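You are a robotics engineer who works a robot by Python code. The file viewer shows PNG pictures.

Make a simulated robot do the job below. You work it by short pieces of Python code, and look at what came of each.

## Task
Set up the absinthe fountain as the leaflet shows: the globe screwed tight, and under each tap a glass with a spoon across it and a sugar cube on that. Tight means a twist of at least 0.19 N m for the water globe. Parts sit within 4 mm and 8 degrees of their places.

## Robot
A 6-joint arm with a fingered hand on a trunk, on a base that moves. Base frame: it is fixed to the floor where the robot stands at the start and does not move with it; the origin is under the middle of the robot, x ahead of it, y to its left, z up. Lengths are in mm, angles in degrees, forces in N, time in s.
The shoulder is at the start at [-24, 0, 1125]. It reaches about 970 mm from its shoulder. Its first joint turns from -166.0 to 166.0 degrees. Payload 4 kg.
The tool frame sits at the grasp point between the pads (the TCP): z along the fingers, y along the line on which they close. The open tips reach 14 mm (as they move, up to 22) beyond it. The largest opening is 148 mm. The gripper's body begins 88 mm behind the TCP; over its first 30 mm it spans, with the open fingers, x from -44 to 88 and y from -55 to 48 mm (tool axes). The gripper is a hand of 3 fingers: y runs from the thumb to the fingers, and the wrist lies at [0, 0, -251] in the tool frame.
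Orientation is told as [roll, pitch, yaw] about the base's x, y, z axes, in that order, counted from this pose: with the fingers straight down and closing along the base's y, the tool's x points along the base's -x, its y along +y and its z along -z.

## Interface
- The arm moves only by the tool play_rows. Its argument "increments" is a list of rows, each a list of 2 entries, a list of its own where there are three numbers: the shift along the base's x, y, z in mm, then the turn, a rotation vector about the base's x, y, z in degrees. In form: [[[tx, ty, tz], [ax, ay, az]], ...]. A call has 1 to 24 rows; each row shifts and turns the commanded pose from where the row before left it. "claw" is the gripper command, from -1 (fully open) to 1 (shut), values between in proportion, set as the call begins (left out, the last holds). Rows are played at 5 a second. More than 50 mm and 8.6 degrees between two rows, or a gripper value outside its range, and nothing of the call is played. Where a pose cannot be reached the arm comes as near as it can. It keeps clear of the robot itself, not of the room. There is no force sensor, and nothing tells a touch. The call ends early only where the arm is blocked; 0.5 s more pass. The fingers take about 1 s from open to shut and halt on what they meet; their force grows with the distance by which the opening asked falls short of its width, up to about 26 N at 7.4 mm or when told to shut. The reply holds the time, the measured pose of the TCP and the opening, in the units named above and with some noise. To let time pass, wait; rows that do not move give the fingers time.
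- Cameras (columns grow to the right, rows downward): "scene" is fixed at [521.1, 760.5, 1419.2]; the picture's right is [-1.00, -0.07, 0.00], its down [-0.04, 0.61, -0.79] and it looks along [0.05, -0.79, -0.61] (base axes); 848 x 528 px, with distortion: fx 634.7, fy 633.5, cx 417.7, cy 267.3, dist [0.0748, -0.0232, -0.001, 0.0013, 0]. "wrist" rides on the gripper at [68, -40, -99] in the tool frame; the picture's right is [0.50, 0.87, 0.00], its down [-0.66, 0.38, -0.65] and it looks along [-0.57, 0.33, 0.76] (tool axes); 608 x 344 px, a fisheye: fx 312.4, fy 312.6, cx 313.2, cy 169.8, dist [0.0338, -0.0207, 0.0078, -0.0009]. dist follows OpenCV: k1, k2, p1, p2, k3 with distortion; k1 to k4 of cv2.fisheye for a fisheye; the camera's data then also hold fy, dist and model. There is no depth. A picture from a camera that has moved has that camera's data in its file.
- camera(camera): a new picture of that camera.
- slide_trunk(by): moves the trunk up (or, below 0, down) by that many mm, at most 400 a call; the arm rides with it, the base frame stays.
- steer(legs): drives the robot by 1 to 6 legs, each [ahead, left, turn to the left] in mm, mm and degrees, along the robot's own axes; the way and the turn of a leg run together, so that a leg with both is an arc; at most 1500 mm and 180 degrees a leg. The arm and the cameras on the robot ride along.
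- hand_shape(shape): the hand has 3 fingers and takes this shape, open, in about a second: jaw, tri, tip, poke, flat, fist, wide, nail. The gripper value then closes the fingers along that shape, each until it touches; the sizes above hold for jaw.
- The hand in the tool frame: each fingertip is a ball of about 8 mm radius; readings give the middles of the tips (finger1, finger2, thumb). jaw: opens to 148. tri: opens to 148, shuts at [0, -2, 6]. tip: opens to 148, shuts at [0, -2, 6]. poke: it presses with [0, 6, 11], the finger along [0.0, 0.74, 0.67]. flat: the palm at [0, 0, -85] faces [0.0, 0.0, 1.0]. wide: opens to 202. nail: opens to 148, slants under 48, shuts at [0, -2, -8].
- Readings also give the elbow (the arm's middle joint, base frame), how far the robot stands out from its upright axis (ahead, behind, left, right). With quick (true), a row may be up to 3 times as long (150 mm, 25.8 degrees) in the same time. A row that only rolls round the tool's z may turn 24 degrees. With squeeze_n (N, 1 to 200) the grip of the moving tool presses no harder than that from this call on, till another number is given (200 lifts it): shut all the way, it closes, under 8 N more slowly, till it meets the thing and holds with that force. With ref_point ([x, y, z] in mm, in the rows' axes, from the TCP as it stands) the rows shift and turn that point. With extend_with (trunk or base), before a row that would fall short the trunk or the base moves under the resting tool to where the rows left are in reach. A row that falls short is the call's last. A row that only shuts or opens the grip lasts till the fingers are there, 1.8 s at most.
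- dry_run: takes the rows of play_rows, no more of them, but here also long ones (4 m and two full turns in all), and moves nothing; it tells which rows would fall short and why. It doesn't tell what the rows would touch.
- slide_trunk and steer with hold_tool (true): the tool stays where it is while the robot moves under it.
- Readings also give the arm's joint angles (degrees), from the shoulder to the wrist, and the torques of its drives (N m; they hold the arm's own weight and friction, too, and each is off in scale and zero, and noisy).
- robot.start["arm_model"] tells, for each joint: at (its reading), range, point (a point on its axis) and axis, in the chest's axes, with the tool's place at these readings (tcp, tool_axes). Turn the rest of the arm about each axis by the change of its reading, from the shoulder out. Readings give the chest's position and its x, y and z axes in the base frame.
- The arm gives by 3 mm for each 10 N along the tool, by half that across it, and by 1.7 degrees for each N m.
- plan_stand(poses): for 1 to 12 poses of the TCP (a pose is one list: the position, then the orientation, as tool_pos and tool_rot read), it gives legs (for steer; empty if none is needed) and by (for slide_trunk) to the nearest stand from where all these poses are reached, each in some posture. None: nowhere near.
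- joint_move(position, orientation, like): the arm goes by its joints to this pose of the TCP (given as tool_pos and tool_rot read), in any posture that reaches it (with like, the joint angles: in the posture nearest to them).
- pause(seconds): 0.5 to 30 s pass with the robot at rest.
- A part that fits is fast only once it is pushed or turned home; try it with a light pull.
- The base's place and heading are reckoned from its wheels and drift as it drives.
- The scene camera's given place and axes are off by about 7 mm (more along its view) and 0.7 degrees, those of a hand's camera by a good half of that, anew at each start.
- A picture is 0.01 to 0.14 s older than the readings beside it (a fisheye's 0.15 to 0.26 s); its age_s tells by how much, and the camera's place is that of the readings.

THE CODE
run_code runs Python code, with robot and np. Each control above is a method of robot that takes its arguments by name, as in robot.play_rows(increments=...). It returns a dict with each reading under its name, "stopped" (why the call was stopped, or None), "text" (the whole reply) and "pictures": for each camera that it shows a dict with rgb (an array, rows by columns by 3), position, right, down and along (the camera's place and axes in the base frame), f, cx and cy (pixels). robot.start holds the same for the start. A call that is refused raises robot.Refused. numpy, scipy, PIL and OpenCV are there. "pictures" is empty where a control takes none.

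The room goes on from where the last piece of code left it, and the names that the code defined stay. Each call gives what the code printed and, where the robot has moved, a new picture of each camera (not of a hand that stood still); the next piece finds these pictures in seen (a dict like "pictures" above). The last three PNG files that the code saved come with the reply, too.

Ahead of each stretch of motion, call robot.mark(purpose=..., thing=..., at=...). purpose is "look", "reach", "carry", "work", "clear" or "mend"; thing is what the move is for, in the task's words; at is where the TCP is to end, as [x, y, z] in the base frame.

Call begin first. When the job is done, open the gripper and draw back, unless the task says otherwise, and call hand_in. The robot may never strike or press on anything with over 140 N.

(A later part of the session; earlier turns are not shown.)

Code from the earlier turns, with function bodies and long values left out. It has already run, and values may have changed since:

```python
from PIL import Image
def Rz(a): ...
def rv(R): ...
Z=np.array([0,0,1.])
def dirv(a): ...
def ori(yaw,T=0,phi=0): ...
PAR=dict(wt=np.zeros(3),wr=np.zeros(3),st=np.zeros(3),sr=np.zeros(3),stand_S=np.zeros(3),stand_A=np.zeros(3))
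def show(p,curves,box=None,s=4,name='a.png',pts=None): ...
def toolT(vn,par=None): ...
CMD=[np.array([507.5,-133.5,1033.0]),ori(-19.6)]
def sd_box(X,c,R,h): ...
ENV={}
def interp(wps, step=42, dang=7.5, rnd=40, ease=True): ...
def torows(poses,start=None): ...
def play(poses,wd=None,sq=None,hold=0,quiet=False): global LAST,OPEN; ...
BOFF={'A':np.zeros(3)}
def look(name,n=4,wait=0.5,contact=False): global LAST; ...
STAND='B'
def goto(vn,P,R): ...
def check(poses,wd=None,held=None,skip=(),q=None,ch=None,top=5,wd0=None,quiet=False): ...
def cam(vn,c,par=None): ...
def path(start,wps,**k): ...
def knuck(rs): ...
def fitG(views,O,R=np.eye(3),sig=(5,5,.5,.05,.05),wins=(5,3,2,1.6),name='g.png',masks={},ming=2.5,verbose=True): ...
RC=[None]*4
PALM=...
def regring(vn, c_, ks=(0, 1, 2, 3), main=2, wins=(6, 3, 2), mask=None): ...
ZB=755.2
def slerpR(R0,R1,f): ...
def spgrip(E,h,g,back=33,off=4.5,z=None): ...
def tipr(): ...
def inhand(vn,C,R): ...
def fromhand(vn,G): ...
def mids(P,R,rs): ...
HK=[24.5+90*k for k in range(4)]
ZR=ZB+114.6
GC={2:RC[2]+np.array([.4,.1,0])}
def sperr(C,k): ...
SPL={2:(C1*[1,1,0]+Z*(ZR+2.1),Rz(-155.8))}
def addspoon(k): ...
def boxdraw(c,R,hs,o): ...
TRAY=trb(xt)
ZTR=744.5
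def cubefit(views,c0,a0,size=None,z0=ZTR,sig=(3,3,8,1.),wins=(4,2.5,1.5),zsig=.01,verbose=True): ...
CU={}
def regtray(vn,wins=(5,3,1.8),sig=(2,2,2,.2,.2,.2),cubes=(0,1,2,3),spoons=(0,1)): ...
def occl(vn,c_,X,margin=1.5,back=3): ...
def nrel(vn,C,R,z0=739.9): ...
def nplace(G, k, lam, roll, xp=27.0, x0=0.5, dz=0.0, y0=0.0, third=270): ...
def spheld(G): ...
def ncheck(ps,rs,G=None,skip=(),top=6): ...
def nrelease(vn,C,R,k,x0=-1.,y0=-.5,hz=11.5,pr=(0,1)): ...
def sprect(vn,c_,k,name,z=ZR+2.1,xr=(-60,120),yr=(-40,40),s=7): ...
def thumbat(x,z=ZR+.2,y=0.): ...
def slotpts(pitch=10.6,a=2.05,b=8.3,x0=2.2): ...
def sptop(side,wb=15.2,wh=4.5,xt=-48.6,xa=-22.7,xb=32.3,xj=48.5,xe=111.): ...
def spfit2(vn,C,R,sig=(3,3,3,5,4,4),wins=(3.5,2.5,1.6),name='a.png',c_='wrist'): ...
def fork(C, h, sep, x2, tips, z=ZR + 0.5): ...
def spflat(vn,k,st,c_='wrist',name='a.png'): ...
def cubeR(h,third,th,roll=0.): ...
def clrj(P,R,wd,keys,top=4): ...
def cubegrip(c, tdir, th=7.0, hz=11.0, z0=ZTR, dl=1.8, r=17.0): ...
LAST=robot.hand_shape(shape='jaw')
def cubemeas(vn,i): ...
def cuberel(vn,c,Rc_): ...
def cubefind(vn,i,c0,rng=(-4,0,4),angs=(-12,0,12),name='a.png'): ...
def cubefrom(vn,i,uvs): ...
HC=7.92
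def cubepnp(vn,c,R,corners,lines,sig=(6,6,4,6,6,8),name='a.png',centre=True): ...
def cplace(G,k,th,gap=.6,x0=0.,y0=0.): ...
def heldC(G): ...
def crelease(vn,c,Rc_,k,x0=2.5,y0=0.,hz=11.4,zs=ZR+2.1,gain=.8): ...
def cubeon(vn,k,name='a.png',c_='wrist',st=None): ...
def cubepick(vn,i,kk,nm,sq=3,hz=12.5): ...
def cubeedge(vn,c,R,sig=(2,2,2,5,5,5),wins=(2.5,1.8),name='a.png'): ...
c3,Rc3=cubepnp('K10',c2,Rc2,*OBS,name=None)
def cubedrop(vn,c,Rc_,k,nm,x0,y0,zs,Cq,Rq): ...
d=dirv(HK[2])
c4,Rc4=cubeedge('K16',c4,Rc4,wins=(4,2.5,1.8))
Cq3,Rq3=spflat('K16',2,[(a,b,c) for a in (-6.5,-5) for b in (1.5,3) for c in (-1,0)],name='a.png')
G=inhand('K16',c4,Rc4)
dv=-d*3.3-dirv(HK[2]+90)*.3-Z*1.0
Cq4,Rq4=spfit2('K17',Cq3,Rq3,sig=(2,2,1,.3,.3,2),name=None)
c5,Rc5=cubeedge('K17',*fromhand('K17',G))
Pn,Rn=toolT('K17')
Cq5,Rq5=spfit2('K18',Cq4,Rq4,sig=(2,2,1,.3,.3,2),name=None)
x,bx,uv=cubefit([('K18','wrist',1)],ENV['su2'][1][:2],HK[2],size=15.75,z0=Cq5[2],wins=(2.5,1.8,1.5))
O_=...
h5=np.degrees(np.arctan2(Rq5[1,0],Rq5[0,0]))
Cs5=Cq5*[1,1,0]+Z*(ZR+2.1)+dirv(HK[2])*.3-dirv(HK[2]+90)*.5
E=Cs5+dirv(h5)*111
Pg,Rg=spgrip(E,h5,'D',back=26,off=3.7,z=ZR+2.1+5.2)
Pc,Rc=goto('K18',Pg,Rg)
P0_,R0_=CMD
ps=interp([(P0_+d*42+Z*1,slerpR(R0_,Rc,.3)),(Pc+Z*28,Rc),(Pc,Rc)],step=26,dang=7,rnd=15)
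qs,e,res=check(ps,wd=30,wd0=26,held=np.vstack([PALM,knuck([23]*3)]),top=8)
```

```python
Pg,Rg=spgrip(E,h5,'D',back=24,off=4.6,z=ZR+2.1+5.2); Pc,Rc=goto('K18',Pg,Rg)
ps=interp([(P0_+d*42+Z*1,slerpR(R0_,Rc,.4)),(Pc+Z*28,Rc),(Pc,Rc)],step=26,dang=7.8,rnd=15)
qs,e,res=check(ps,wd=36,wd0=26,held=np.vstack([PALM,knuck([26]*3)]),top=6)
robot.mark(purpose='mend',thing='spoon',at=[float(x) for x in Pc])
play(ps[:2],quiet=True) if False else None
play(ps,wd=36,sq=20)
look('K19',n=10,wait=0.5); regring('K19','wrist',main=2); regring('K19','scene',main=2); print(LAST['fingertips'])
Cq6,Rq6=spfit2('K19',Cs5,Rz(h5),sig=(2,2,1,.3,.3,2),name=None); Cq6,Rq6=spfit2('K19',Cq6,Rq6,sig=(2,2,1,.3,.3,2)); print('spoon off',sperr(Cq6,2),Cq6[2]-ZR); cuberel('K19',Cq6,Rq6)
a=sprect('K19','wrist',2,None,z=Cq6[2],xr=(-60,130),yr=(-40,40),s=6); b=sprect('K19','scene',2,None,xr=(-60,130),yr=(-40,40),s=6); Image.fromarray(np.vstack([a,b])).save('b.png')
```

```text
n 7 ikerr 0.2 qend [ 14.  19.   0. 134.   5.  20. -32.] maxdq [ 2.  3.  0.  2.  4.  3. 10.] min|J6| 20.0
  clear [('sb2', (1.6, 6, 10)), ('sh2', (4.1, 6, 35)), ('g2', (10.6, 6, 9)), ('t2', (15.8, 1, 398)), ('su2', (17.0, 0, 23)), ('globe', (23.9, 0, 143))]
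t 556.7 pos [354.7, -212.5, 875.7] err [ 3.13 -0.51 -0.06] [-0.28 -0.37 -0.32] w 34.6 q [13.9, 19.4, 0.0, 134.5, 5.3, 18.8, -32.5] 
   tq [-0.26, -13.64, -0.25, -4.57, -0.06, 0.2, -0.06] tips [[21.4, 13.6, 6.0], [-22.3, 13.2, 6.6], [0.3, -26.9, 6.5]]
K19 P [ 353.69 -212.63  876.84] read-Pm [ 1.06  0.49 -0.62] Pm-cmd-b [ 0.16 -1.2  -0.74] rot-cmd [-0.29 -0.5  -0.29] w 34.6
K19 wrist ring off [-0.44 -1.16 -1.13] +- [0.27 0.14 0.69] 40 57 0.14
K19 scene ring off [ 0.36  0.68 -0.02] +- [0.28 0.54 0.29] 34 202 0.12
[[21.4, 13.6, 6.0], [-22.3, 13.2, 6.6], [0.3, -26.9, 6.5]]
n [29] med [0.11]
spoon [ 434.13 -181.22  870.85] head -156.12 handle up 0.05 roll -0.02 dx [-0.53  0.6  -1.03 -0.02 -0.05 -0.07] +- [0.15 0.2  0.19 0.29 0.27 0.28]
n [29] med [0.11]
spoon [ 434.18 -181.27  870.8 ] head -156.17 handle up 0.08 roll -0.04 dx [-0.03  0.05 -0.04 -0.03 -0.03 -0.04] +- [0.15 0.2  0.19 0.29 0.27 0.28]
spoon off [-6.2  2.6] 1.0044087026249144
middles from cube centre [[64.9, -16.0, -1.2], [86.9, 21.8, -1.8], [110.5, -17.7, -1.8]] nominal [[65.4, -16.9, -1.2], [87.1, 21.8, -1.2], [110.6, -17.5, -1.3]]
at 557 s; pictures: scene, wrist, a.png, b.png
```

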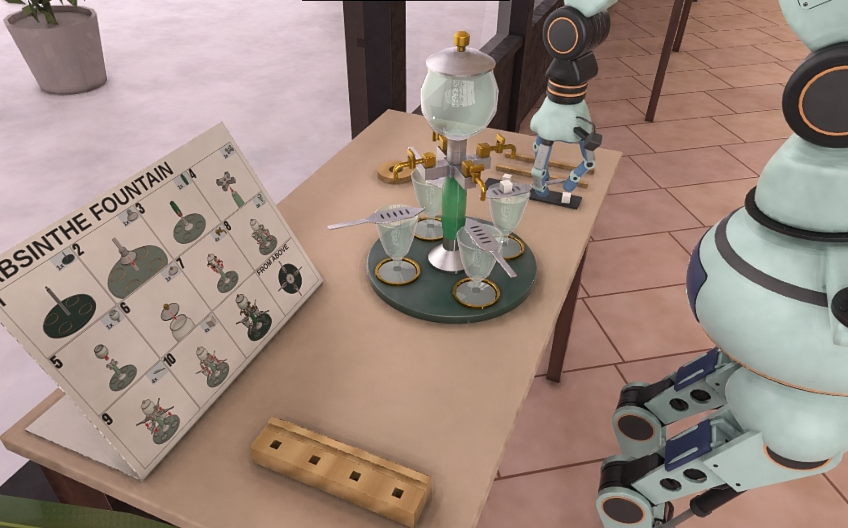

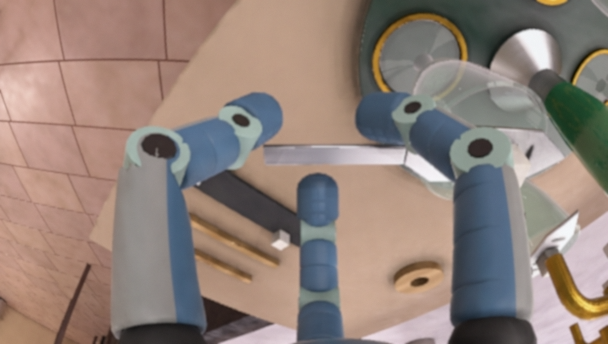

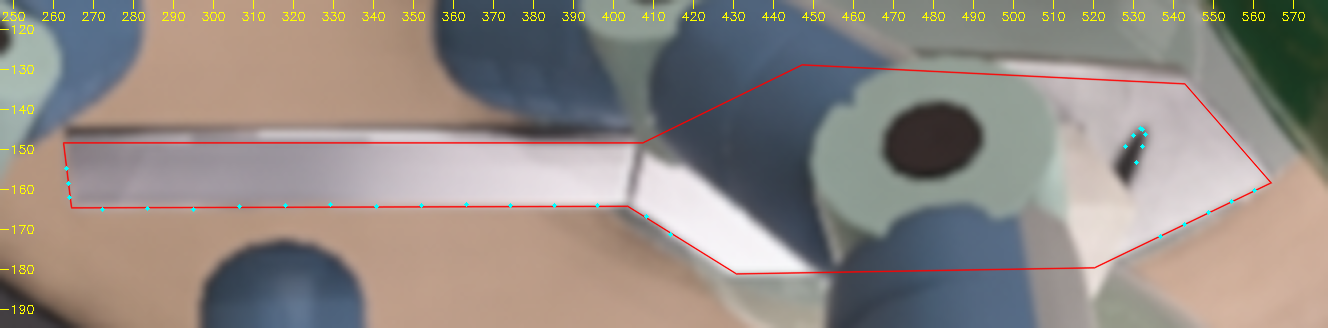

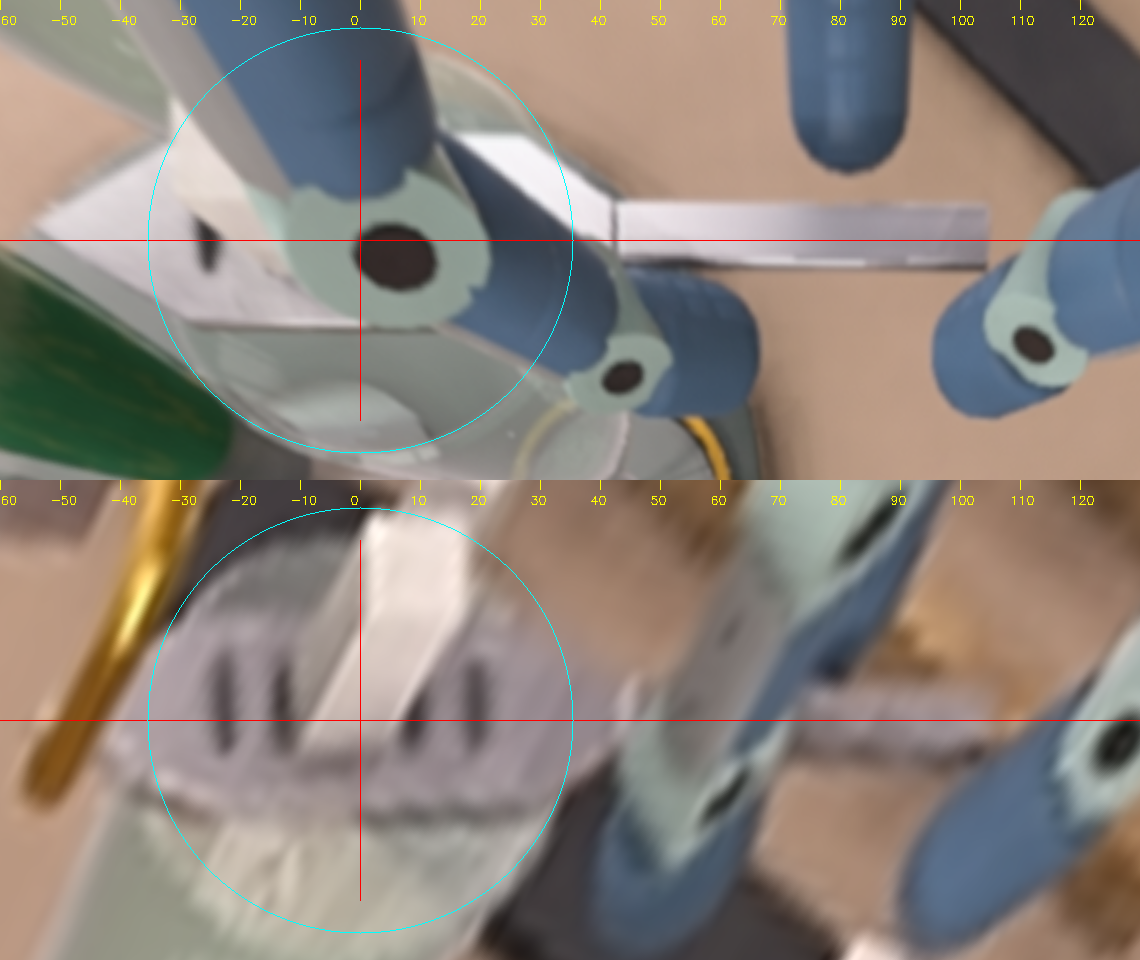

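```python
play([tuple(CMD)],wd=14,sq=3,hold=1); print(LAST['fingertips'])
look('K20',n=8,wait=0.5); PAR['e_K20']=PAR['e_K19'].copy(); regring('K20','wrist',main=2); regring('K20','scene',main=2)
Cq7,Rq7=spfit2('K20',Cq6,Rq6,sig=(2,2,1,.3,.3,2),name=None); Cq7,Rq7=spfit2('K20',Cq7,Rq7,sig=(2,2,1,.3,.3,2)); print('spoon off',sperr(Cq7,2),Cq7[2]-ZR); cuberel('K20',Cq7,Rq7)
a=sprect('K20','wrist',2,None,z=Cq6[2],xr=(-60,130),yr=(-40,40),s=6); b=sprect('K20','scene',2,None,xr=(-60,130),yr=(-40,40),s=6); Image.fromarray(np.vstack([a,b])).save('b.png')
```

```text
t 558.3 pos [354.8, -212.5, 876.0] err [ 3.23 -0.51  0.24] [-0.29 -0.47 -0.32] w 16.6 q [13.9, 19.3, 0.0, 134.6, 5.3, 18.8, -32.5] 
   tq [-0.04, -13.57, -0.43, -4.35, 0.01, 0.13, -0.04] tips [[13.1, 7.0, 5.3], [-13.1, 7.9, 6.3], [-0.1, -14.9, 5.3]]
[[13.1, 7.0, 5.3], [-13.1, 7.9, 6.3], [-0.1, -14.9, 5.3]]
K20 P [ 353.73 -212.63  876.85] read-Pm [ 1.    0.5  -0.63] Pm-cmd-b [ 0.22 -1.21 -0.74] rot-cmd [-0.29 -0.5  -0.29] w 17.3
K20 wrist ring off [-0.34 -1.18 -1.39] +- [0.24 0.14 0.6 ] 46 63 0.15
K20 scene ring off [ 0.36  0.67 -0.02] +- [0.28 0.54 0.29] 34 202 0.12
n [27] med [0.19]
spoon [ 434.49 -182.07  870.71] head -155.28 handle up 0.16 roll -0.09 dx [ 0.04  1.16 -0.06 -0.05 -0.08  0.89] +- [0.74 0.6  0.71 0.29 0.28 0.3 ]
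n [26] med [0.15]
spoon [ 434.79 -182.14  870.5 ] head -155.34 handle up 0.22 roll -0.13 dx [-0.24  0.17 -0.19 -0.04 -0.06 -0.07] +- [0.73 0.61 0.71 0.29 0.28 0.3 ]
spoon off [-6.4  3.6] 0.6970707788798336
middles from cube centre [[74.5, -14.7, 0.2], [87.1, 9.0, -1.6], [99.9, -13.3, -0.4]] nominal [[74.0, -13.8, -1.4], [87.4, 8.9, -1.3], [99.7, -13.7, -1.5]]
at 559 s; pictures: scene, wrist, a.png, b.png
```

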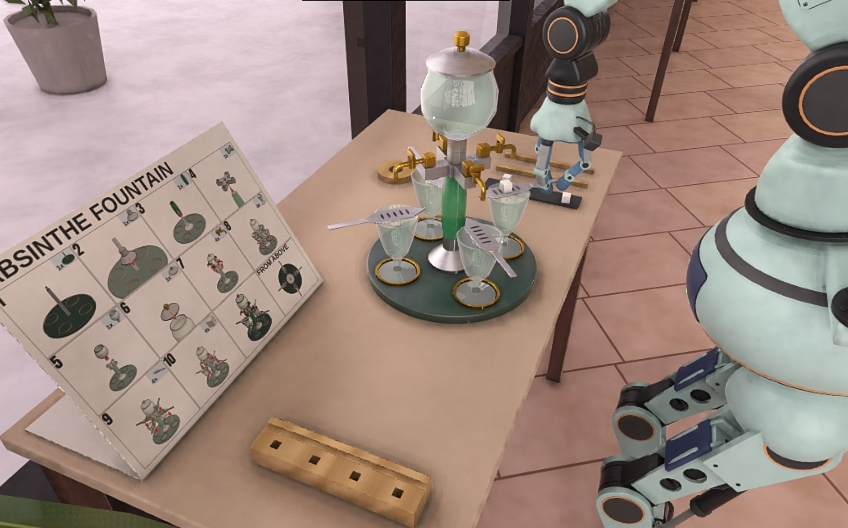

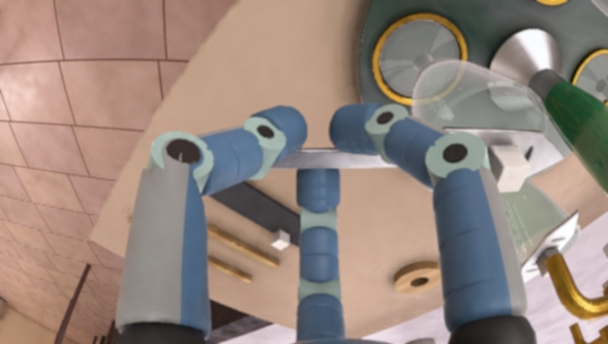

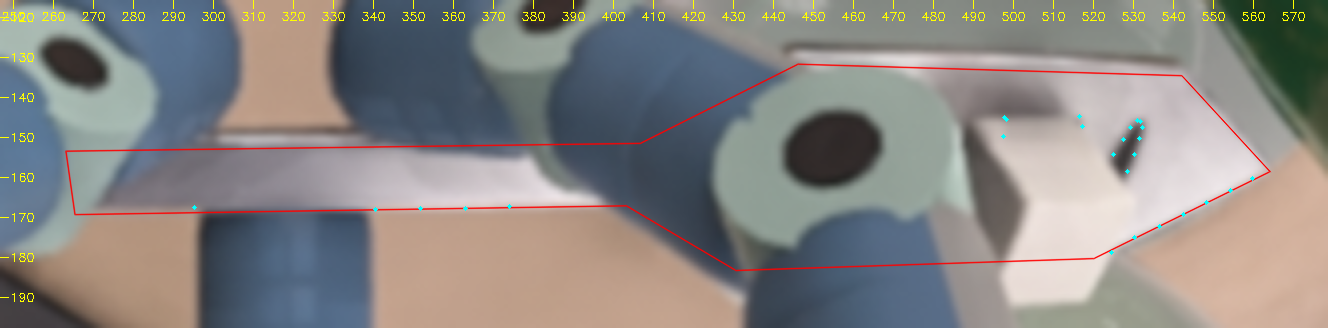

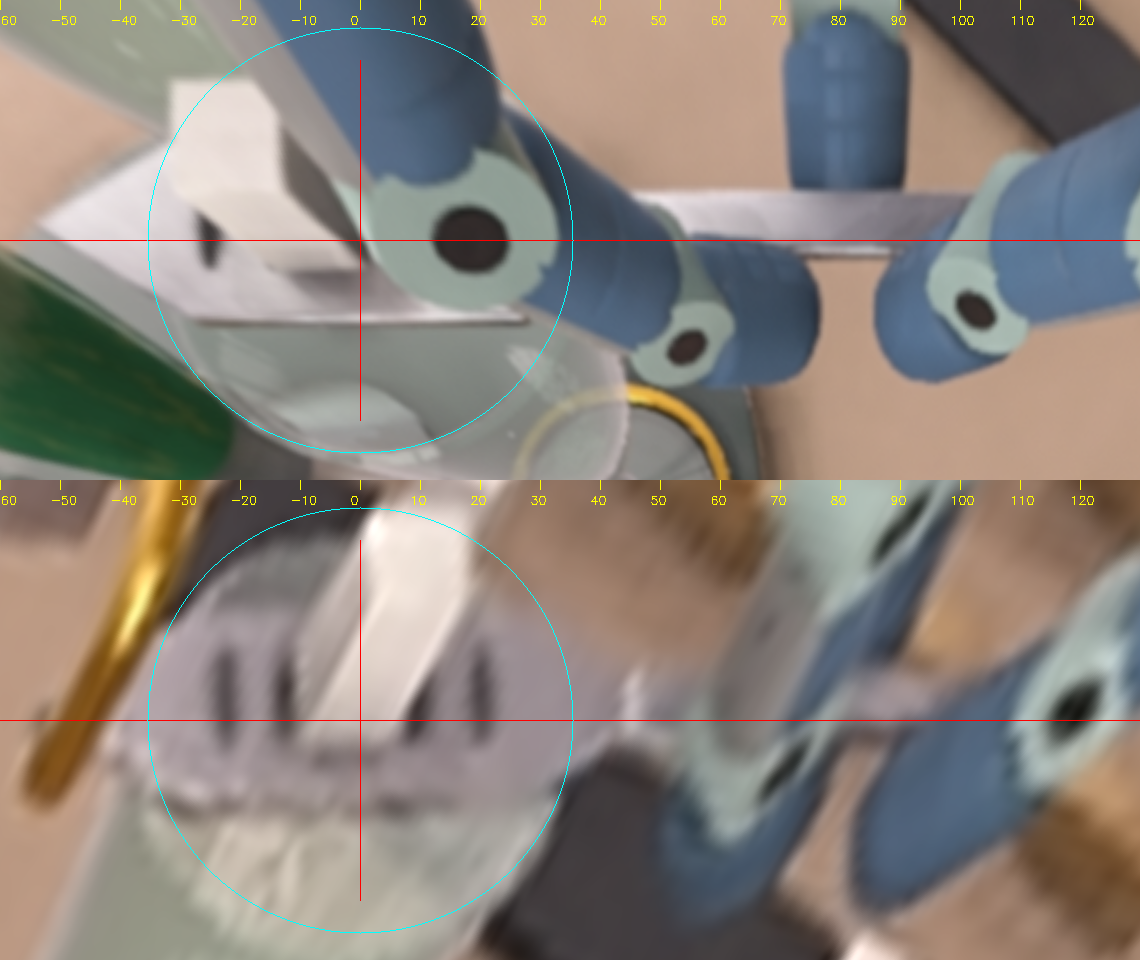

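```python
P0_,R0_=CMD; n_=dirv(HK[2]+90); dv=d*4.6-n_*3.0
robot.mark(purpose='mend',thing='spoon',at=[float(x) for x in P0_+dv])
play([(P0_+dv*t,Rz(.4*t)@R0_) for t in (.2,.5,.8,1)])
look('K21',n=8,wait=0.5); regring('K21','wrist',main=2); regring('K21','scene',main=2); print(LAST['fingertips'])
Cq8,Rq8=spflat('K21',2,[(a,b,c) for a in (-5,-3,-1.5) for b in (0,2) for c in (-1,0.5)]); cuberel('K21',Cq8,Rq8)
a=sprect('K21','wrist',2,None,z=Cq6[2],xr=(-60,130),yr=(-40,40),s=6); b=sprect('K21','scene',2,None,xr=(-60,130),yr=(-40,40),s=6); Image.fromarray(np.vstack([a,b])).save('b.png')
```

```text
t 559.9 pos [349.8, -212.0, 877.8] err [ 3.66 -0.83  2.04] [-0.29 -0.57 -0.22] w 16.8 q [14.1, 18.9, 0.0, 135.5, 5.6, 18.2, -33.5] 
   tq [0.53, -13.71, -0.15, -4.57, -0.02, 0.1, -0.11] tips [[11.8, 6.0, 5.0], [-13.1, 7.9, 6.3], [-0.4, -14.4, 4.9]]
K21 P [ 348.79 -211.68  877.18] read-Pm [ 0.73 -0.02  0.6 ] Pm-cmd-b [ 0.92 -1.01 -0.26] rot-cmd [-0.32 -0.47 -0.22] w 16.8
K21 wrist ring off [-0.05 -0.48 -1.45] +- [0.25 0.14 0.6 ] 46 75 0.13
K21 scene ring off [ 0.36  0.67 -0.02] +- [0.28 0.54 0.29] 34 202 0.12
[[11.8, 6.0, 5.0], [-13.1, 7.9, 6.3], [-0.4, -14.4, 4.9]]
n [29] med [0.22]
spoon [ 428.25 -179.53  871.87] head -154.79 handle up 0.18 roll -0.07 dx [ 0.01  0.04 -0.03 -0.02 -0.04 -0.05] +- [0.49 0.42 0.46 0.29 0.28 0.31]
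off [-1.5 -1.5] turn 0.7 z 2.1
middles from cube centre [[74.7, -12.6, -1.4], [85.8, 9.8, -2.7], [98.5, -12.5, -1.4]] nominal [[74.4, -12.0, -2.4], [86.1, 9.8, -2.4], [98.3, -12.8, -2.5]]
at 560 s; pictures: scene, wrist, a.png, b.png
```

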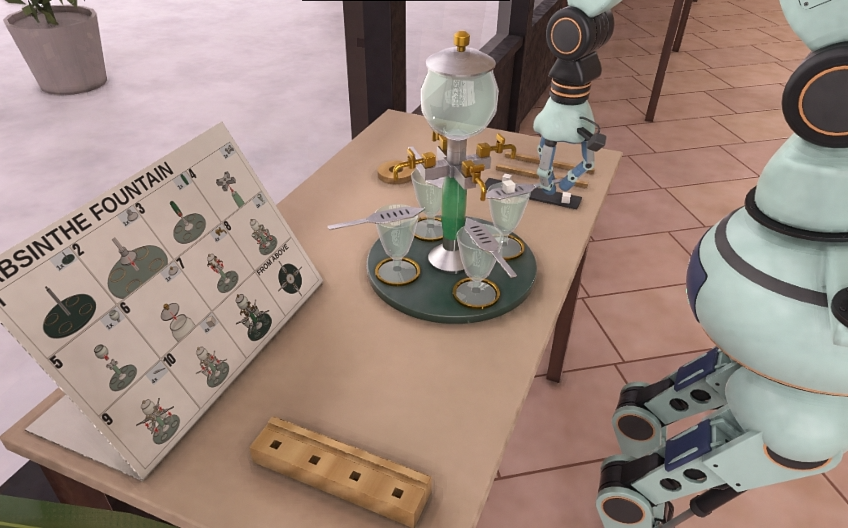

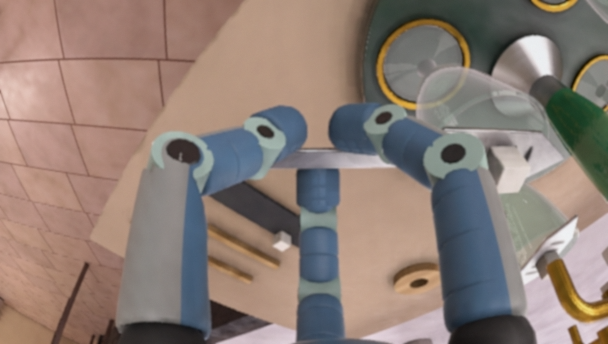

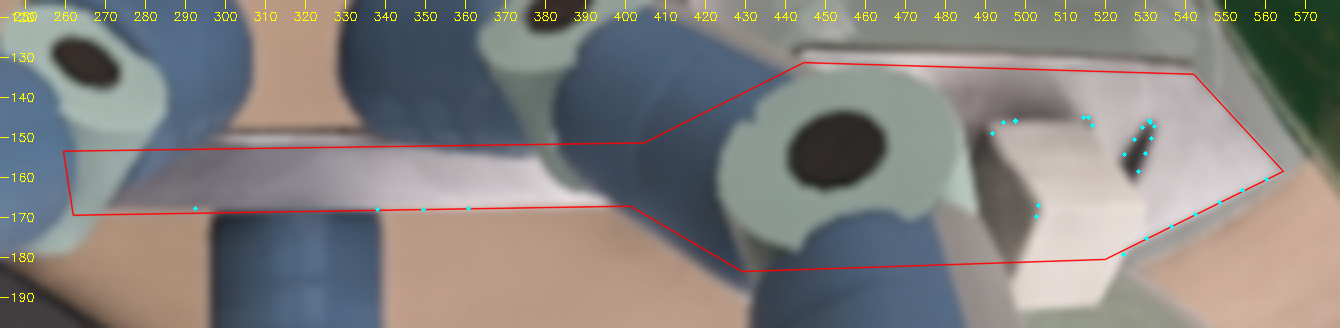

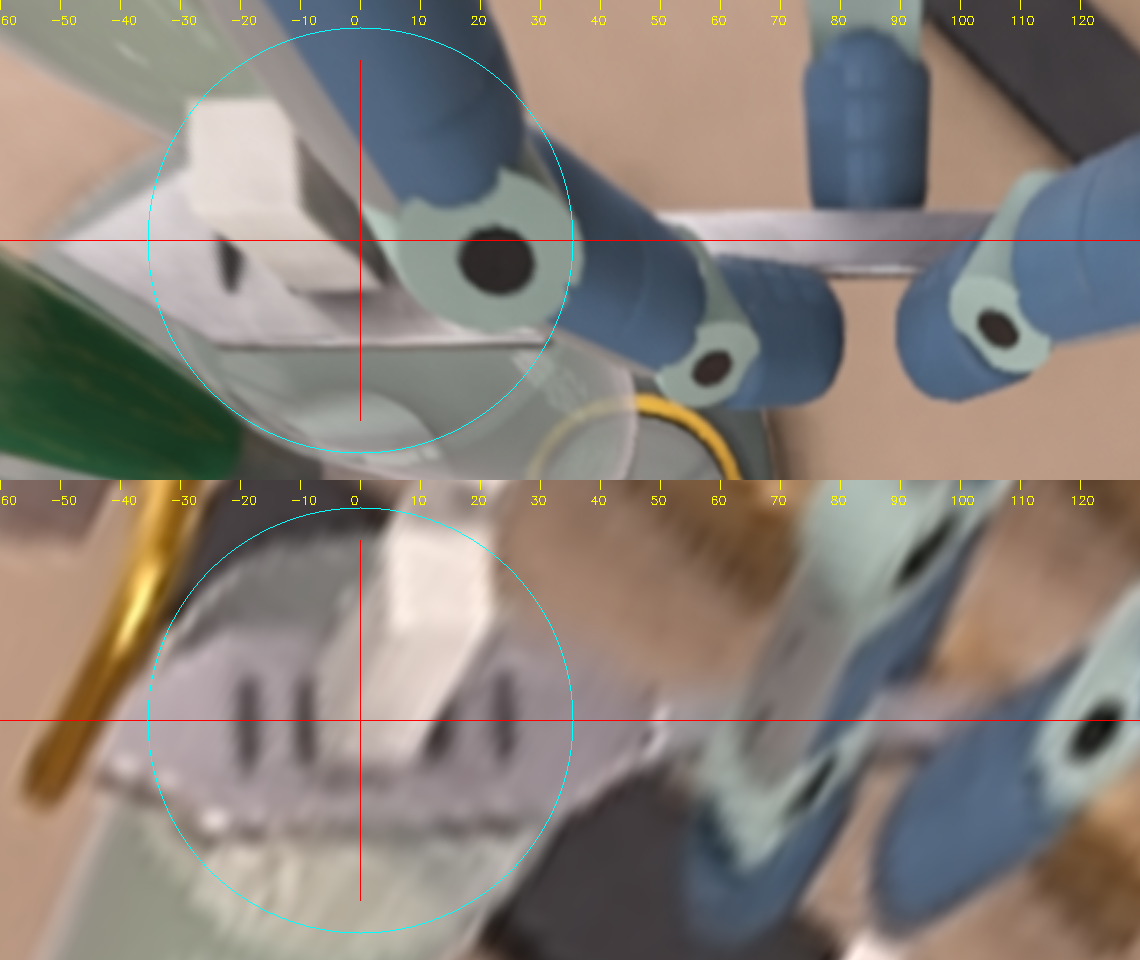

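```python
SPL[2]=(GC[2]*[1,1,0]-d*1.2-n_*.4+Z*(ZR+2.1),Rz(HK[2]+.5)); addspoon(2); ENV['su2']=(sd_box,SPL[2][0]+SPL[2][1]@[-.3,-.9,7.9],SPL[2][1],np.full(3,7.9))
td=(CU[3][2]+180)%360
Pg,Rg=cubegrip(CU[3],td,th=5.5,hz=12.5,dl=.8); Ph,Rh=Pg+Z*19-BOFF[STAND]+[.6,1.2,.3],Rg
P0_,R0_=CMD
pre=[(P0_+Z*4,R0_),(P0_+Z*16,R0_)]
wps=[(P0_+Z*34+[-3,-8,0],R0_),(np.array([318,-300,880.]),slerpR(R0_,Rh,.5)),(Ph+[2,8,25],Rh),(Ph,Rh)]
ps=pre+path(pre[-1],wps,step=42,dang=7.8,rnd=25)
qs,e,res=check(ps,wd=33,wd0=33,held=np.vstack([PALM,knuck([24]*3)]),top=8); print(np.c_[np.array([p_[0] for p_ in ps]),qs[1:]].round(0))
```

```text
n 9 ikerr 0.2 qend [ 38.  39.   0. 123.  47.  12. -92.] maxdq [ 6.  6.  0.  3. 12.  3. 13.] min|J6| 12.0
  clear [('sh2', (4.2, 0, 23)), ('sb2', (4.8, 0, 10)), ('cu3', (13.3, 8, 35)), ('g2', (18.1, 0, 10)), ('tray', (20.6, 8, 35)), ('table', (25.7, 8, 35)), ('su2', (32.1, 0, 392)), ('t2', (32.6, 1, 368))]
[[ 346. -211.  880.   14.   18.    0.  135.    5.   20.  -33.]
 [ 346. -211.  892.   14.   16.    0.  135.    5.   22.  -33.]
 [ 343. -221.  907.   16.   14.    0.  134.    5.   25.  -35.]
 [ 332. -255.  896.   22.   17.    0.  133.    9.   23.  -43.]
 [ 321. -290.  883.   27.   20.    0.  131.   14.   21.  -52.]
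 [ 311. -317.  859.   32.   25.    0.  129.   21.   18.  -62.]
 [ 301. -341.  830.   35.   30.    0.  127.   31.   15.  -74.]
 [ 293. -361.  799.   38.   36.    0.  124.   42.   13.  -87.]
 [ 292. -367.  782.   38.   39.    0.  123.   47.   12.  -92.]]
at 560 s; pictures: none, as the robot has not moved
```

```python
Pg,Rg=cubegrip(CU[3],td,th=4,hz=12.8,dl=.8); Ph,Rh=Pg+Z*19-BOFF[STAND]+[.6,1.2,.3],Rg
wps=[(P0_+Z*34+[-3,-8,0],R0_),(np.array([318,-300,880.]),slerpR(R0_,Rh,.5)),(Ph+[2,8,25],Rh),(Ph,Rh)]
ps=pre+path(pre[-1],wps,step=42,dang=7.8,rnd=25)
qs,e,res=check(ps,wd=33,wd0=33,held=np.vstack([PALM,knuck([24]*3)]),top=4)
robot.mark(purpose='clear',thing='spoon',at=[float(x) for x in P0_+Z*30])
play([tuple(CMD)],wd=32,sq=20,quiet=True); print(LAST['fingertips'])
robot.mark(purpose='reach',thing='sugar cube',at=[float(x) for x in Ph])
play(ps)
v=look('K22',n=8,wait=0.5); print(LAST['fingertips'])
regtray('K22',spoons=(),cubes=(0,3)); cubefind('K22',3,CU[3][:3],rng=(0,),angs=(0,),name=None)
c1=np.array([CU[3][0],CU[3][1],ZTR+HC]); Rc1=Rz(CU[3][2]+180); cuberel('K22',c1,Rc1)
p=cam('K22','wrist'); show(p,boxdraw(c1,Rc1,np.full(3,7.92),p['position'])+boxdraw(*TRAY,p['position']),box=[200,0,440,240],s=4)
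regring('K22','scene',main=2); sprect('K22','scene',2,'b.png');
```

```text
n 9 ikerr 0.2 qend [ 37.  39.   0. 122.  38.  12. -82.] maxdq [ 6.  6.  0.  3.  9.  3. 10.] min|J6| 12.0
  clear [('sh2', (4.2, 0, 23)), ('sb2', (4.8, 0, 10)), ('cu3', (13.1, 8, 23)), ('g2', (18.1, 0, 10))]
[[20.6, 11.6, 5.8], [-20.3, 11.1, 6.1], [0.6, -22.8, 5.7]]
t 563.6 pos [293.6, -368.6, 783.5] err [ 1.4  -1.73  1.33] [-0.06 -0.29 -0.32] w 31.1 q [37.9, 39.2, 0.0, 122.2, 39.4, 12.2, -84.1] 
   tq [1.01, -16.94, -0.14, -3.71, 0.02, 0.05, -0.14] tips [[20.6, 11.6, 5.8], [-18.4, 11.9, 6.1], [0.6, -22.8, 5.7]]
K22 P [ 293.03 -367.67  783.64] read-Pm [ 1.18 -0.11  0.02] Pm-cmd-b [-1.68 -1.42 -0.19] rot-cmd [-0.15 -0.3  -0.36] w 31.1
[[20.6, 11.6, 5.8], [-18.4, 11.9, 6.1], [0.6, -22.8, 5.7]]
n [92] med [0.37]
K22 view off [-0.57 -1.19  0.42 -0.25  0.11  0.06] +- [0.1  0.2  0.33 0.17 0.13 0.08]
cube 3 [ 293.21 -368.07  -10.65   15.85  744.5 ] score 33.9
middles from cube centre [[-11.2, -20.4, 26.6], [-10.9, 18.6, 26.6], [23.4, -0.9, 24.3]] nominal [[-11.4, -20.2, 26.4], [-10.0, 19.2, 26.6], [23.4, -0.3, 24.0]]
K22 scene ring off [ 0.33  0.67 -0.02] +- [0.29 0.54 0.29] 35 203 0.12
at 564 s; pictures: scene, wrist, a.png, b.png
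```

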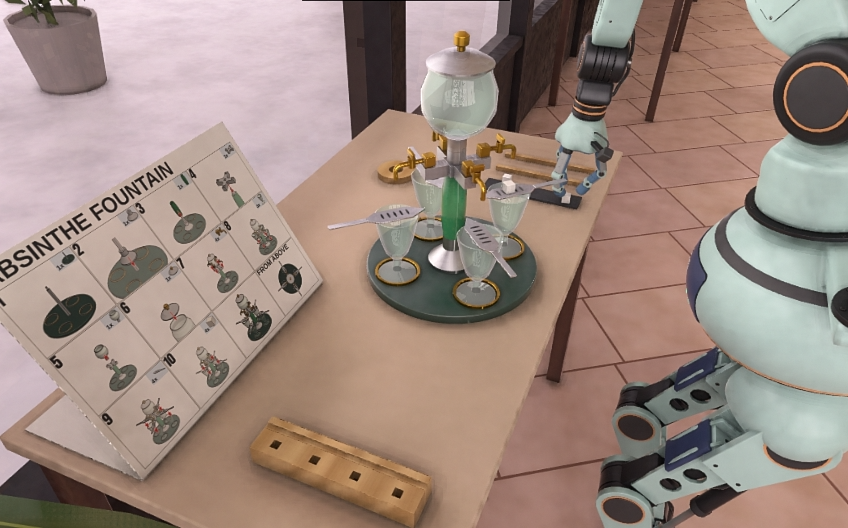

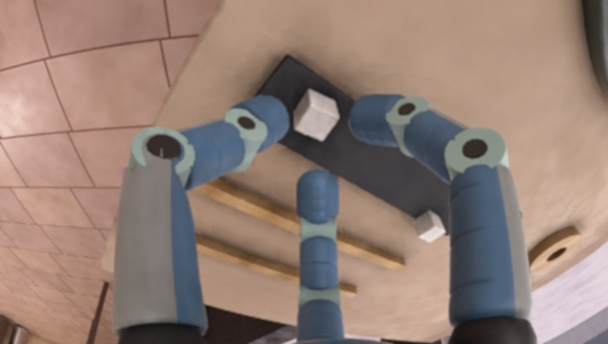

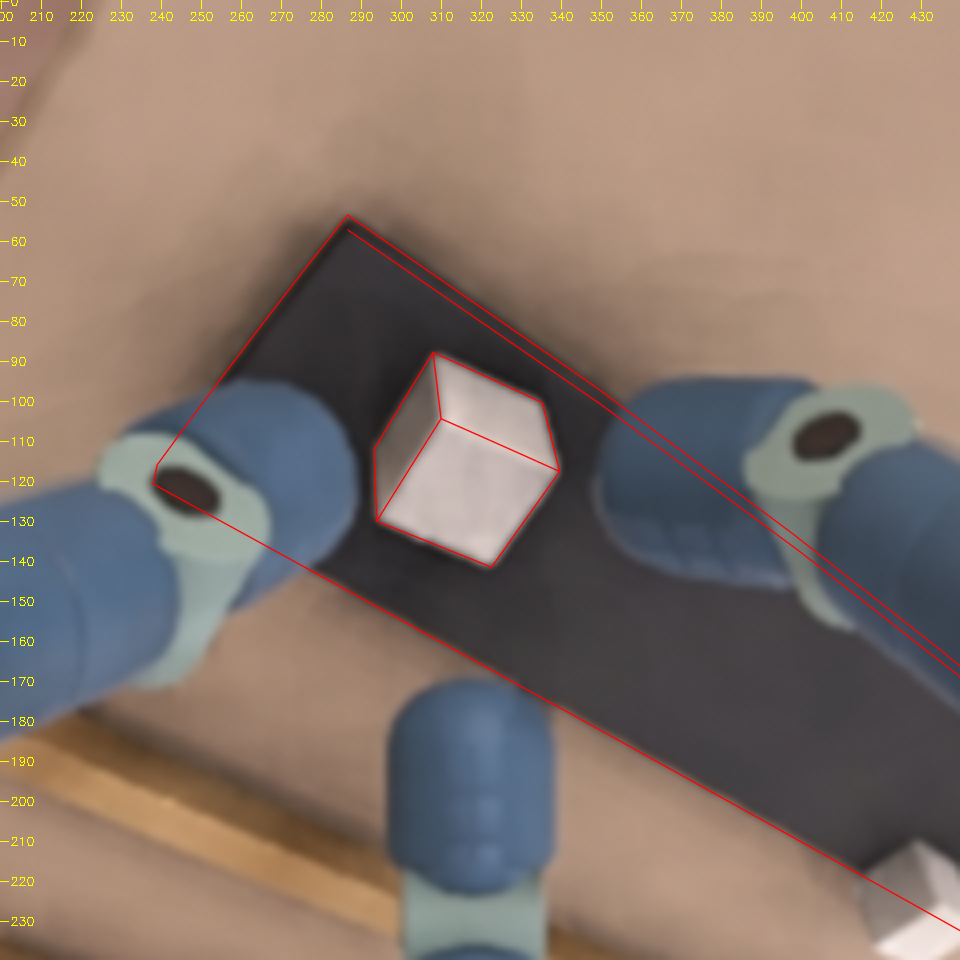

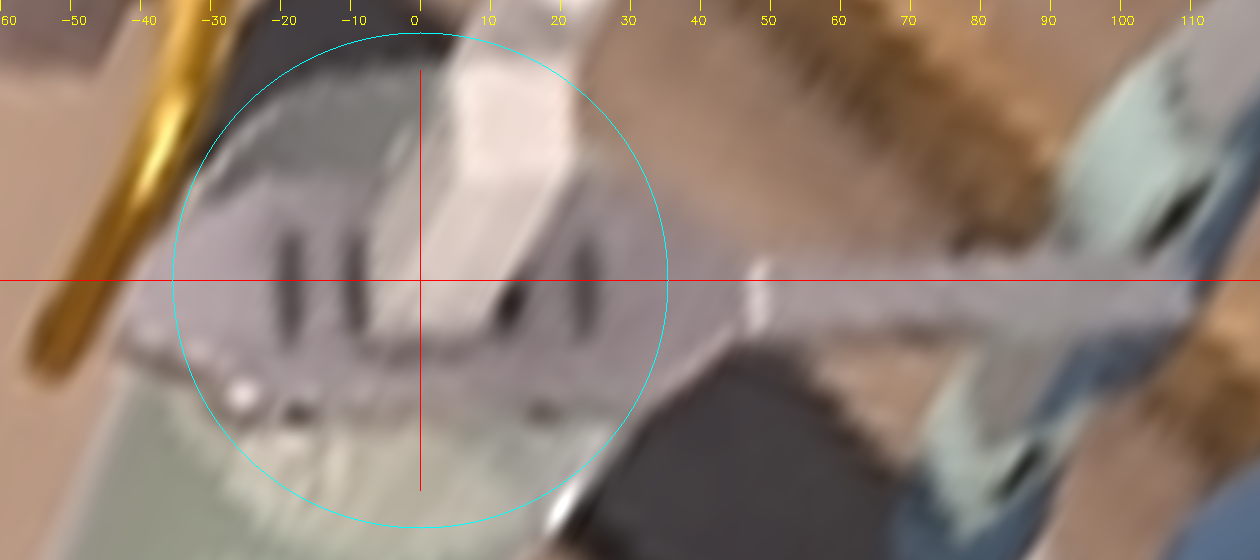

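```python
def cubepick(vn,i,kk,nm,sq=3,hz=12.5,th=5.5):
    td=(CU[i][2]+90*kk)%360; Pg,Rg=cubegrip(CU[i],td,th=th,hz=hz,dl=.8); Pc,Rc=goto(vn,Pg,Rg); P0_,R0_=CMD
    robot.mark(purpose='reach',thing='sugar cube',at=[float(x) for x in Pc])
    play([(P0_+(Pc-P0_)*np.array([a,a,b]),slerpR(R0_,Rc,a)) for a,b in((.8,.3),(1,.7),(1,.93),(1,1))]); print(LAST['fingertips'])
    assert tipr().max()-tipr().min()<2.5 and min(t_[2] for t_ in LAST['fingertips'])>3.5
    play([tuple(CMD)],wd=6,sq=sq,hold=1); print(LAST['fingertips'])
    assert 10<LAST['width']<24
    robot.mark(purpose='carry',thing='sugar cube',at=[float(x) for x in Pc+Z*22])
    play([(Pc+Z*z_,Rc) for z_ in (4,12,22)],quiet=True)
    look(nm,n=6,wait=0.5); print(LAST['fingertips']); PAR['e_'+nm]=PAR['e_'+vn].copy()
    c_,R_=fromhand(nm,GK); c_,R_=cubeedge(nm,c_,R_,wins=(5,3,1.8),name=None); c_,R_=cubeedge(nm,c_,R_); cuberel(nm,c_,R_); return c_,R_
GK=inhand('K10',c3,Rc3); GK=(GK[0]+[0,.8,0],cubeR(0,270,4.5).T)
c2,Rc2=cubepick('K22',3,2,'K23',hz=13.,th=4)
```

```text
t 565.1 pos [296.3, -368.3, 764.8] err [ 2.63 -1.18  2.01] [-0.04 -0.47 -0.36] w 31.1 q [37.4, 42.2, 0.0, 120.8, 43.8, 11.5, -89.0] 
   tq [1.42, -18.05, -0.01, -3.64, 0.08, 0.08, -0.16] tips [[20.6, 11.6, 5.8], [-18.4, 11.9, 6.1], [0.6, -22.8, 5.7]]
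[[20.6, 11.6, 5.8], [-18.4, 11.9, 6.1], [0.6, -22.8, 5.7]]
t 566.0 pos [296.2, -368.3, 764.9] err [ 2.53 -1.18  2.11] [-0.04 -0.47 -0.36] w 16.7 q [37.4, 42.1, 0.0, 120.8, 43.8, 11.5, -89.0] 
   tq [1.47, -17.71, -0.33, -3.72, 0.03, 0.11, -0.07] tips [[13.8, 7.7, 4.8], [-14.6, 8.4, 5.9], [0.3, -15.2, 4.8]]
[[13.8, 7.7, 4.8], [-14.6, 8.4, 5.9], [0.3, -15.2, 4.8]]
K23 P [ 295.99 -367.53  786.63] read-Pm [ 0.27 -0.01  0.56] Pm-cmd-b [ 0.46 -0.87  0.35] rot-cmd [-0.05 -0.52 -0.42] w 16.7
[[13.8, 7.7, 4.8], [-14.6, 8.4, 5.9], [0.3, -15.2, 4.8]]
n [25] med [0.15]
dx [ 0.24  0.16  0.93 -0.46 -1.02  1.1 ] +- [0.44 0.45 0.77 0.87 1.02 0.82]
n [25] med [0.12]
dx [ 0.13 -0.14  0.22  0.01 -0.15 -0.09] +- [0.44 0.46 0.76 0.86 1.02 0.82]
middles from cube centre [[-7.5, -13.8, 7.2], [-7.8, 14.6, 6.4], [15.5, -0.7, 5.0]] nominal [[-7.9, -13.7, 6.0], [-7.9, 14.6, 6.3], [15.4, -0.4, 3.9]]
at 568 s; pictures: scene, wrist, a.png
```

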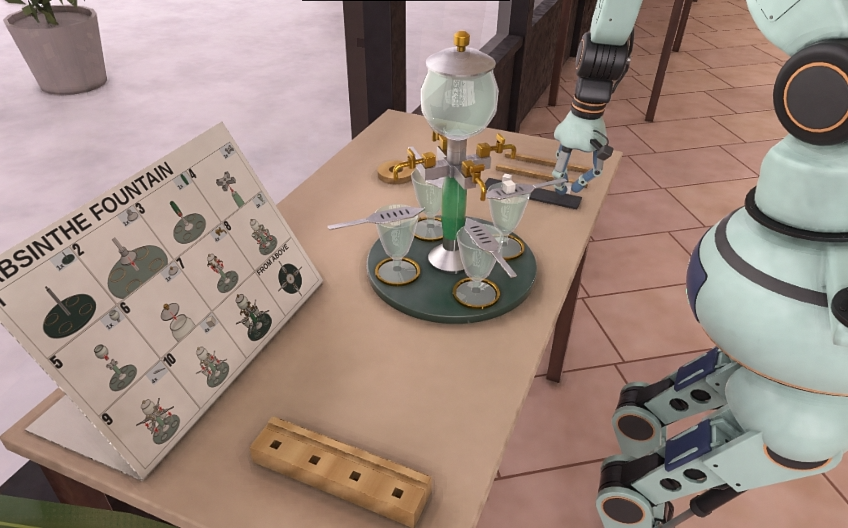

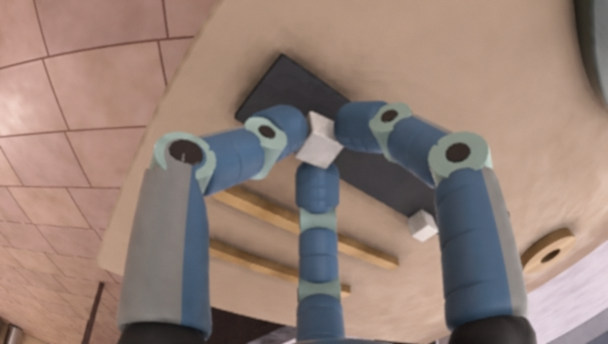

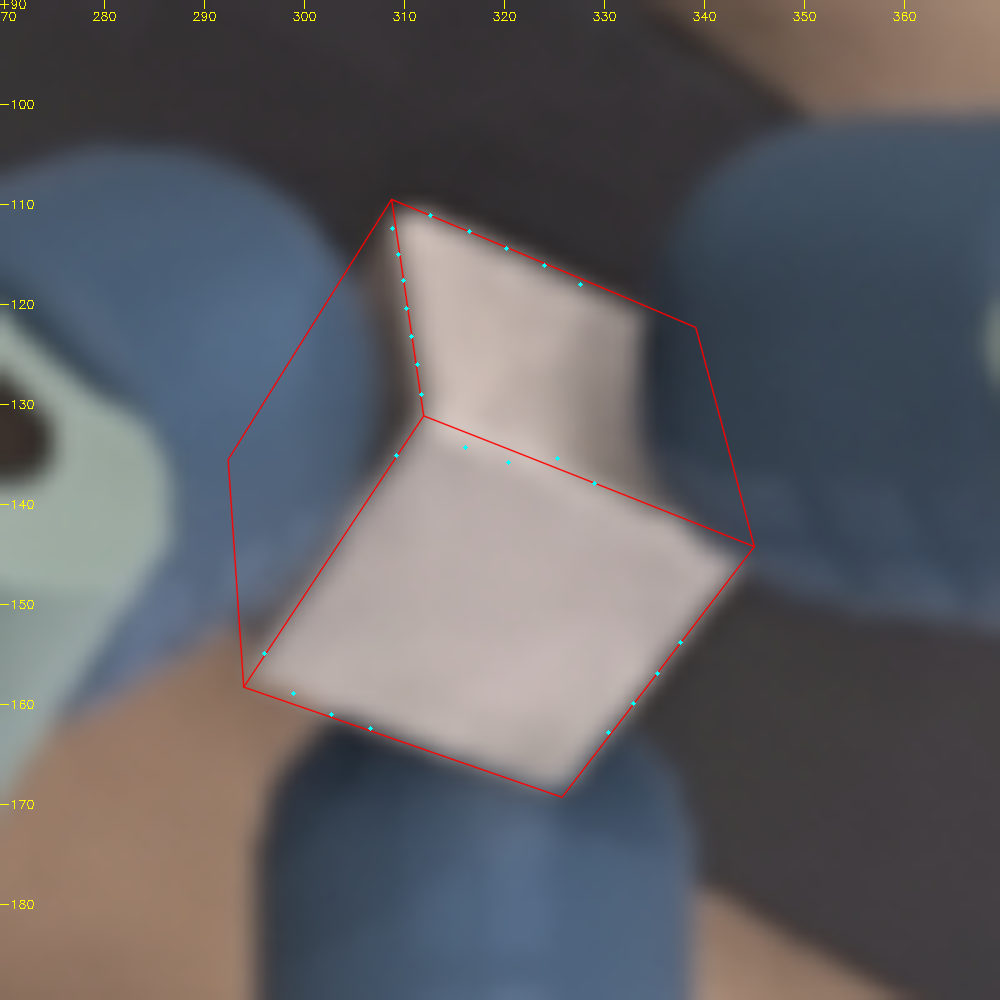

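```python
G=inhand('K23',c2,Rc2); ENV.pop('cu3'); k=1; d=dirv(HK[k])
Pf,Rf=cplace(G,k,9,gap=2.8,x0=1.8); print(Pf,clrj(Pf,Rf,26,('t1','globe','sb1'),3))
Ph,Rh=Pf+Z*9-BOFF[STAND]+[-.8,1,.3],Rf; P0_,R0_=CMD
wps=[(P0_+[3,12,50],ori(255,1,170)),(np.array([322,-225,910.]),ori(243,5,340)),(np.array([352,-55,912.]),ori(225,6,340)),(np.array([412,12,912.]),ori(210,6,75)),(Ph+d*52+Z*6,Rh),(Ph,Rh)]
ps=interp(wps,step=42,dang=7.5,rnd=40)
qs,e,res=check(ps,wd=17,wd0=17,held=heldC(G),top=8); print(np.c_[np.array([p_[0] for p_ in ps]),qs[1:]].round(0))
print(robot.dry_run(increments=torows(ps))['text'][:300])
```

```text
[474.9  -45.26 894.38] [(2.4, 'sb1', [-0.0, -23.0, 6.0]), (8.0, 't1', [0.0, 36.0, -99.0]), (22.4, 'globe', [0.0, 48.0, -118.0])]
n 15 ikerr 0.2 qend [-22.  20.   0. 126. -26.  26.  92.] maxdq [ 8.  6.  0.  4. 13.  4. 21.] min|J6| 13.0
  clear [('sb1', (9.3, 14, 68)), ('sh2', (10.7, 4, 68)), ('g1', (11.6, 14, 68)), ('t1', (14.1, 13, 400)), ('sh1', (14.5, 13, 35)), ('globe', (22.5, 14, 144)), ('crossB', (28.7, 14, 6)), ('sb2', (36.9, 5, 11))]
[[ 295. -362.  807.   37.   35.    0.  123.   25.   16.  -67.]
 [ 299. -343.  840.   34.   30.    0.  125.   14.   19.  -51.]
 [ 306. -309.  861.   30.   25.    0.  128.    9.   21.  -38.]
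 [ 312. -274.  882.   25.   20.    0.  131.    5.   24.  -26.]
 [ 319. -238.  900.   20.   16.    0.  133.    2.   28.  -16.]
 [ 326. -200.  910.   14.   13.    0.  135.    1.   29.   -5.]
 [ 334. -160.  911.    7.   12.    0.  138.    1.   28.    7.]
 [ 341. -119.  911.   -0.   11.    0.  139.   -0.   28.   19.]
 [ 349.  -79.  912.   -8.   11.    0.  139.   -0.   28.   31.]
 [ 364.  -44.  912.  -15.   12.    0.  138.   -3.   28.   46.]
 [ 388.  -15.  912.  -23.   13.    0.  136.  -11.   28.   67.]
 [ 414.    7.  911.  -29.   16.    0.  132.  -19.   30.   86.]
 [ 444.    2.  909.  -29.   18.    0.  130.  -27.   27.   98.]
 [ 464.  -28.  904.  -24.   19.    0.  127.  -27.   26.   95.]
 [ 472.  -44.  902.  -22.   20.    0.  126.  -26.   26.   92.]]
every row is in reach
fingertips at the last pose, as now bent (base frame): [[491.0, -48.0, 900.0], [465.0, -59.0, 900.0], [469.0, -33.0, 897.0]]
at 568 s; pictures: scene, wrist
```

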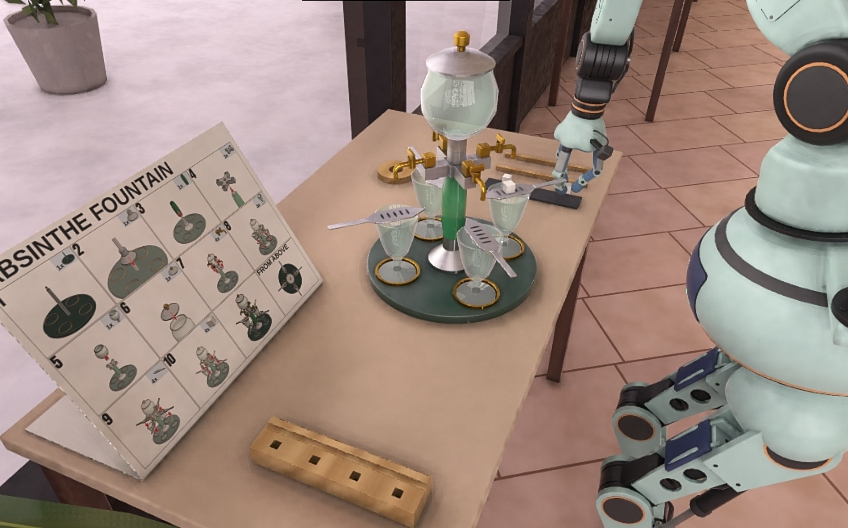

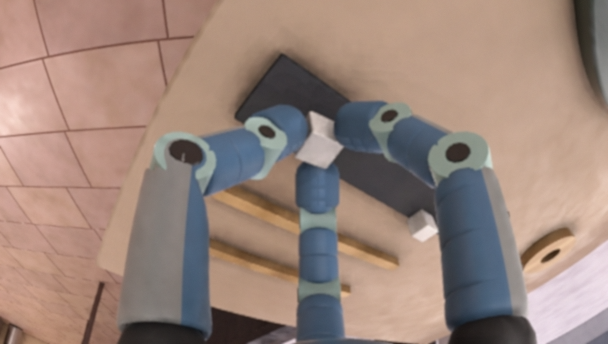

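```python
wps=[(P0_+[3,10,55],ori(255,1,170)),(np.array([314,-280,916.]),ori(247,4,340)),(np.array([333,-160,918.]),ori(236,6,340)),(np.array([354,-55,916.]),ori(225,6,340)),(np.array([412,12,914.]),ori(210,6,75)),(Ph+d*52+Z*7,Rh),(Ph,Rh)]
ps=interp(wps,step=42,dang=7.5,rnd=40)
qs,e,res=check(ps,wd=17,wd0=17,held=heldC(G),top=8); assert qs[:,3].max()<140.3 and res['sh2'][0]>18
robot.mark(purpose='carry',thing='sugar cube',at=[float(x) for x in Ph])
r=play(ps)
v=look('K24',n=8,wait=0.5); print(LAST['fingertips'])
regring('K24','wrist',main=1)
Cq,Rq=spfit2('K24',*SPL[1],sig=(2,2,1,.3,.3,2),name=None); Cq,Rq=spfit2('K24',Cq,Rq,sig=(2,2,1,.3,.3,2),name='b.png'); print(sperr(Cq,1),Cq[2]-ZR)
c4,Rc4=cubeedge('K24',*fromhand('K24',G),sig=(1,1,1,4,4,4)); print(sperr(c4,1),'rel spoon',((c4-Cq)@Rq).round(2),rv(Rq.T@Rc4))
```

```text
n 16 ikerr 0.3 qend [-22.  20.   0. 126. -26.  26.  92.] maxdq [ 7.  6.  0.  4. 12.  5. 20.] min|J6| 13.0
  clear [('sb1', (9.3, 15, 68)), ('g1', (11.6, 15, 68)), ('t1', (13.7, 14, 400)), ('sh1', (14.8, 14, 35)), ('globe', (22.5, 15, 144)), ('sh2', (24.0, 5, 68)), ('crossB', (28.7, 15, 6)), ('t2', (36.1, 6, 369))]
t 571.1 pos [472.9, -45.3, 904.4] err [ 0.8  -0.84  2.32] [-0.45  0.03 -0.29] w 16.7 q [-21.7, 20.1, 0.0, 125.6, -26.8, 26.5, 92.5] 
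   tq [-1.3, -15.46, -0.61, -5.11, -0.05, 0.03, -0.11] tips [[13.8, 7.7, 4.8], [-14.6, 8.4, 5.9], [0.0, -14.3, 5.2]]
K24 P [473.34 -45.44 904.08] read-Pm [-0.12  0.95  0.35] Pm-cmd-b [-1.08 -1.68  0.57] rot-cmd [-0.54 -0.12 -0.23] w 16.7
[[13.8, 7.7, 4.8], [-14.6, 8.4, 5.9], [0.0, -14.3, 5.2]]
K24 wrist ring off [ 0.63 -1.02  0.35] +- [0.21 0.26 0.8 ] 20 53 0.15
n [58] med [0.3]
spoon [475.95 -50.31 871.73] head 113.92 handle up -0.05 roll -0.01 dx [ 0.07  0.82 -0.18 -0.01  0.05 -0.48] +- [0.1  0.15 0.22 0.3  0.24 0.17]
n [57] med [0.3]
spoon [475.95 -50.29 871.76] head 113.94 handle up -0.08 roll -0.02 dx [ 0.01 -0.    0.02 -0.01  0.03  0.01] +- [0.11 0.15 0.23 0.3  0.24 0.17]
[-1.7  1. ] 1.964784728049267
n [23] med [0.18]
dx [-0.31 -0.09  0.1   1.    0.44 -0.55] +- [0.36 0.36 0.58 0.72 1.66 0.87]
[2.1 1.5] rel spoon [ 3.8   0.55 21.55] [ 0.72  4.23 -0.15]
at 572 s; pictures: scene, wrist, b.png, a.png
```

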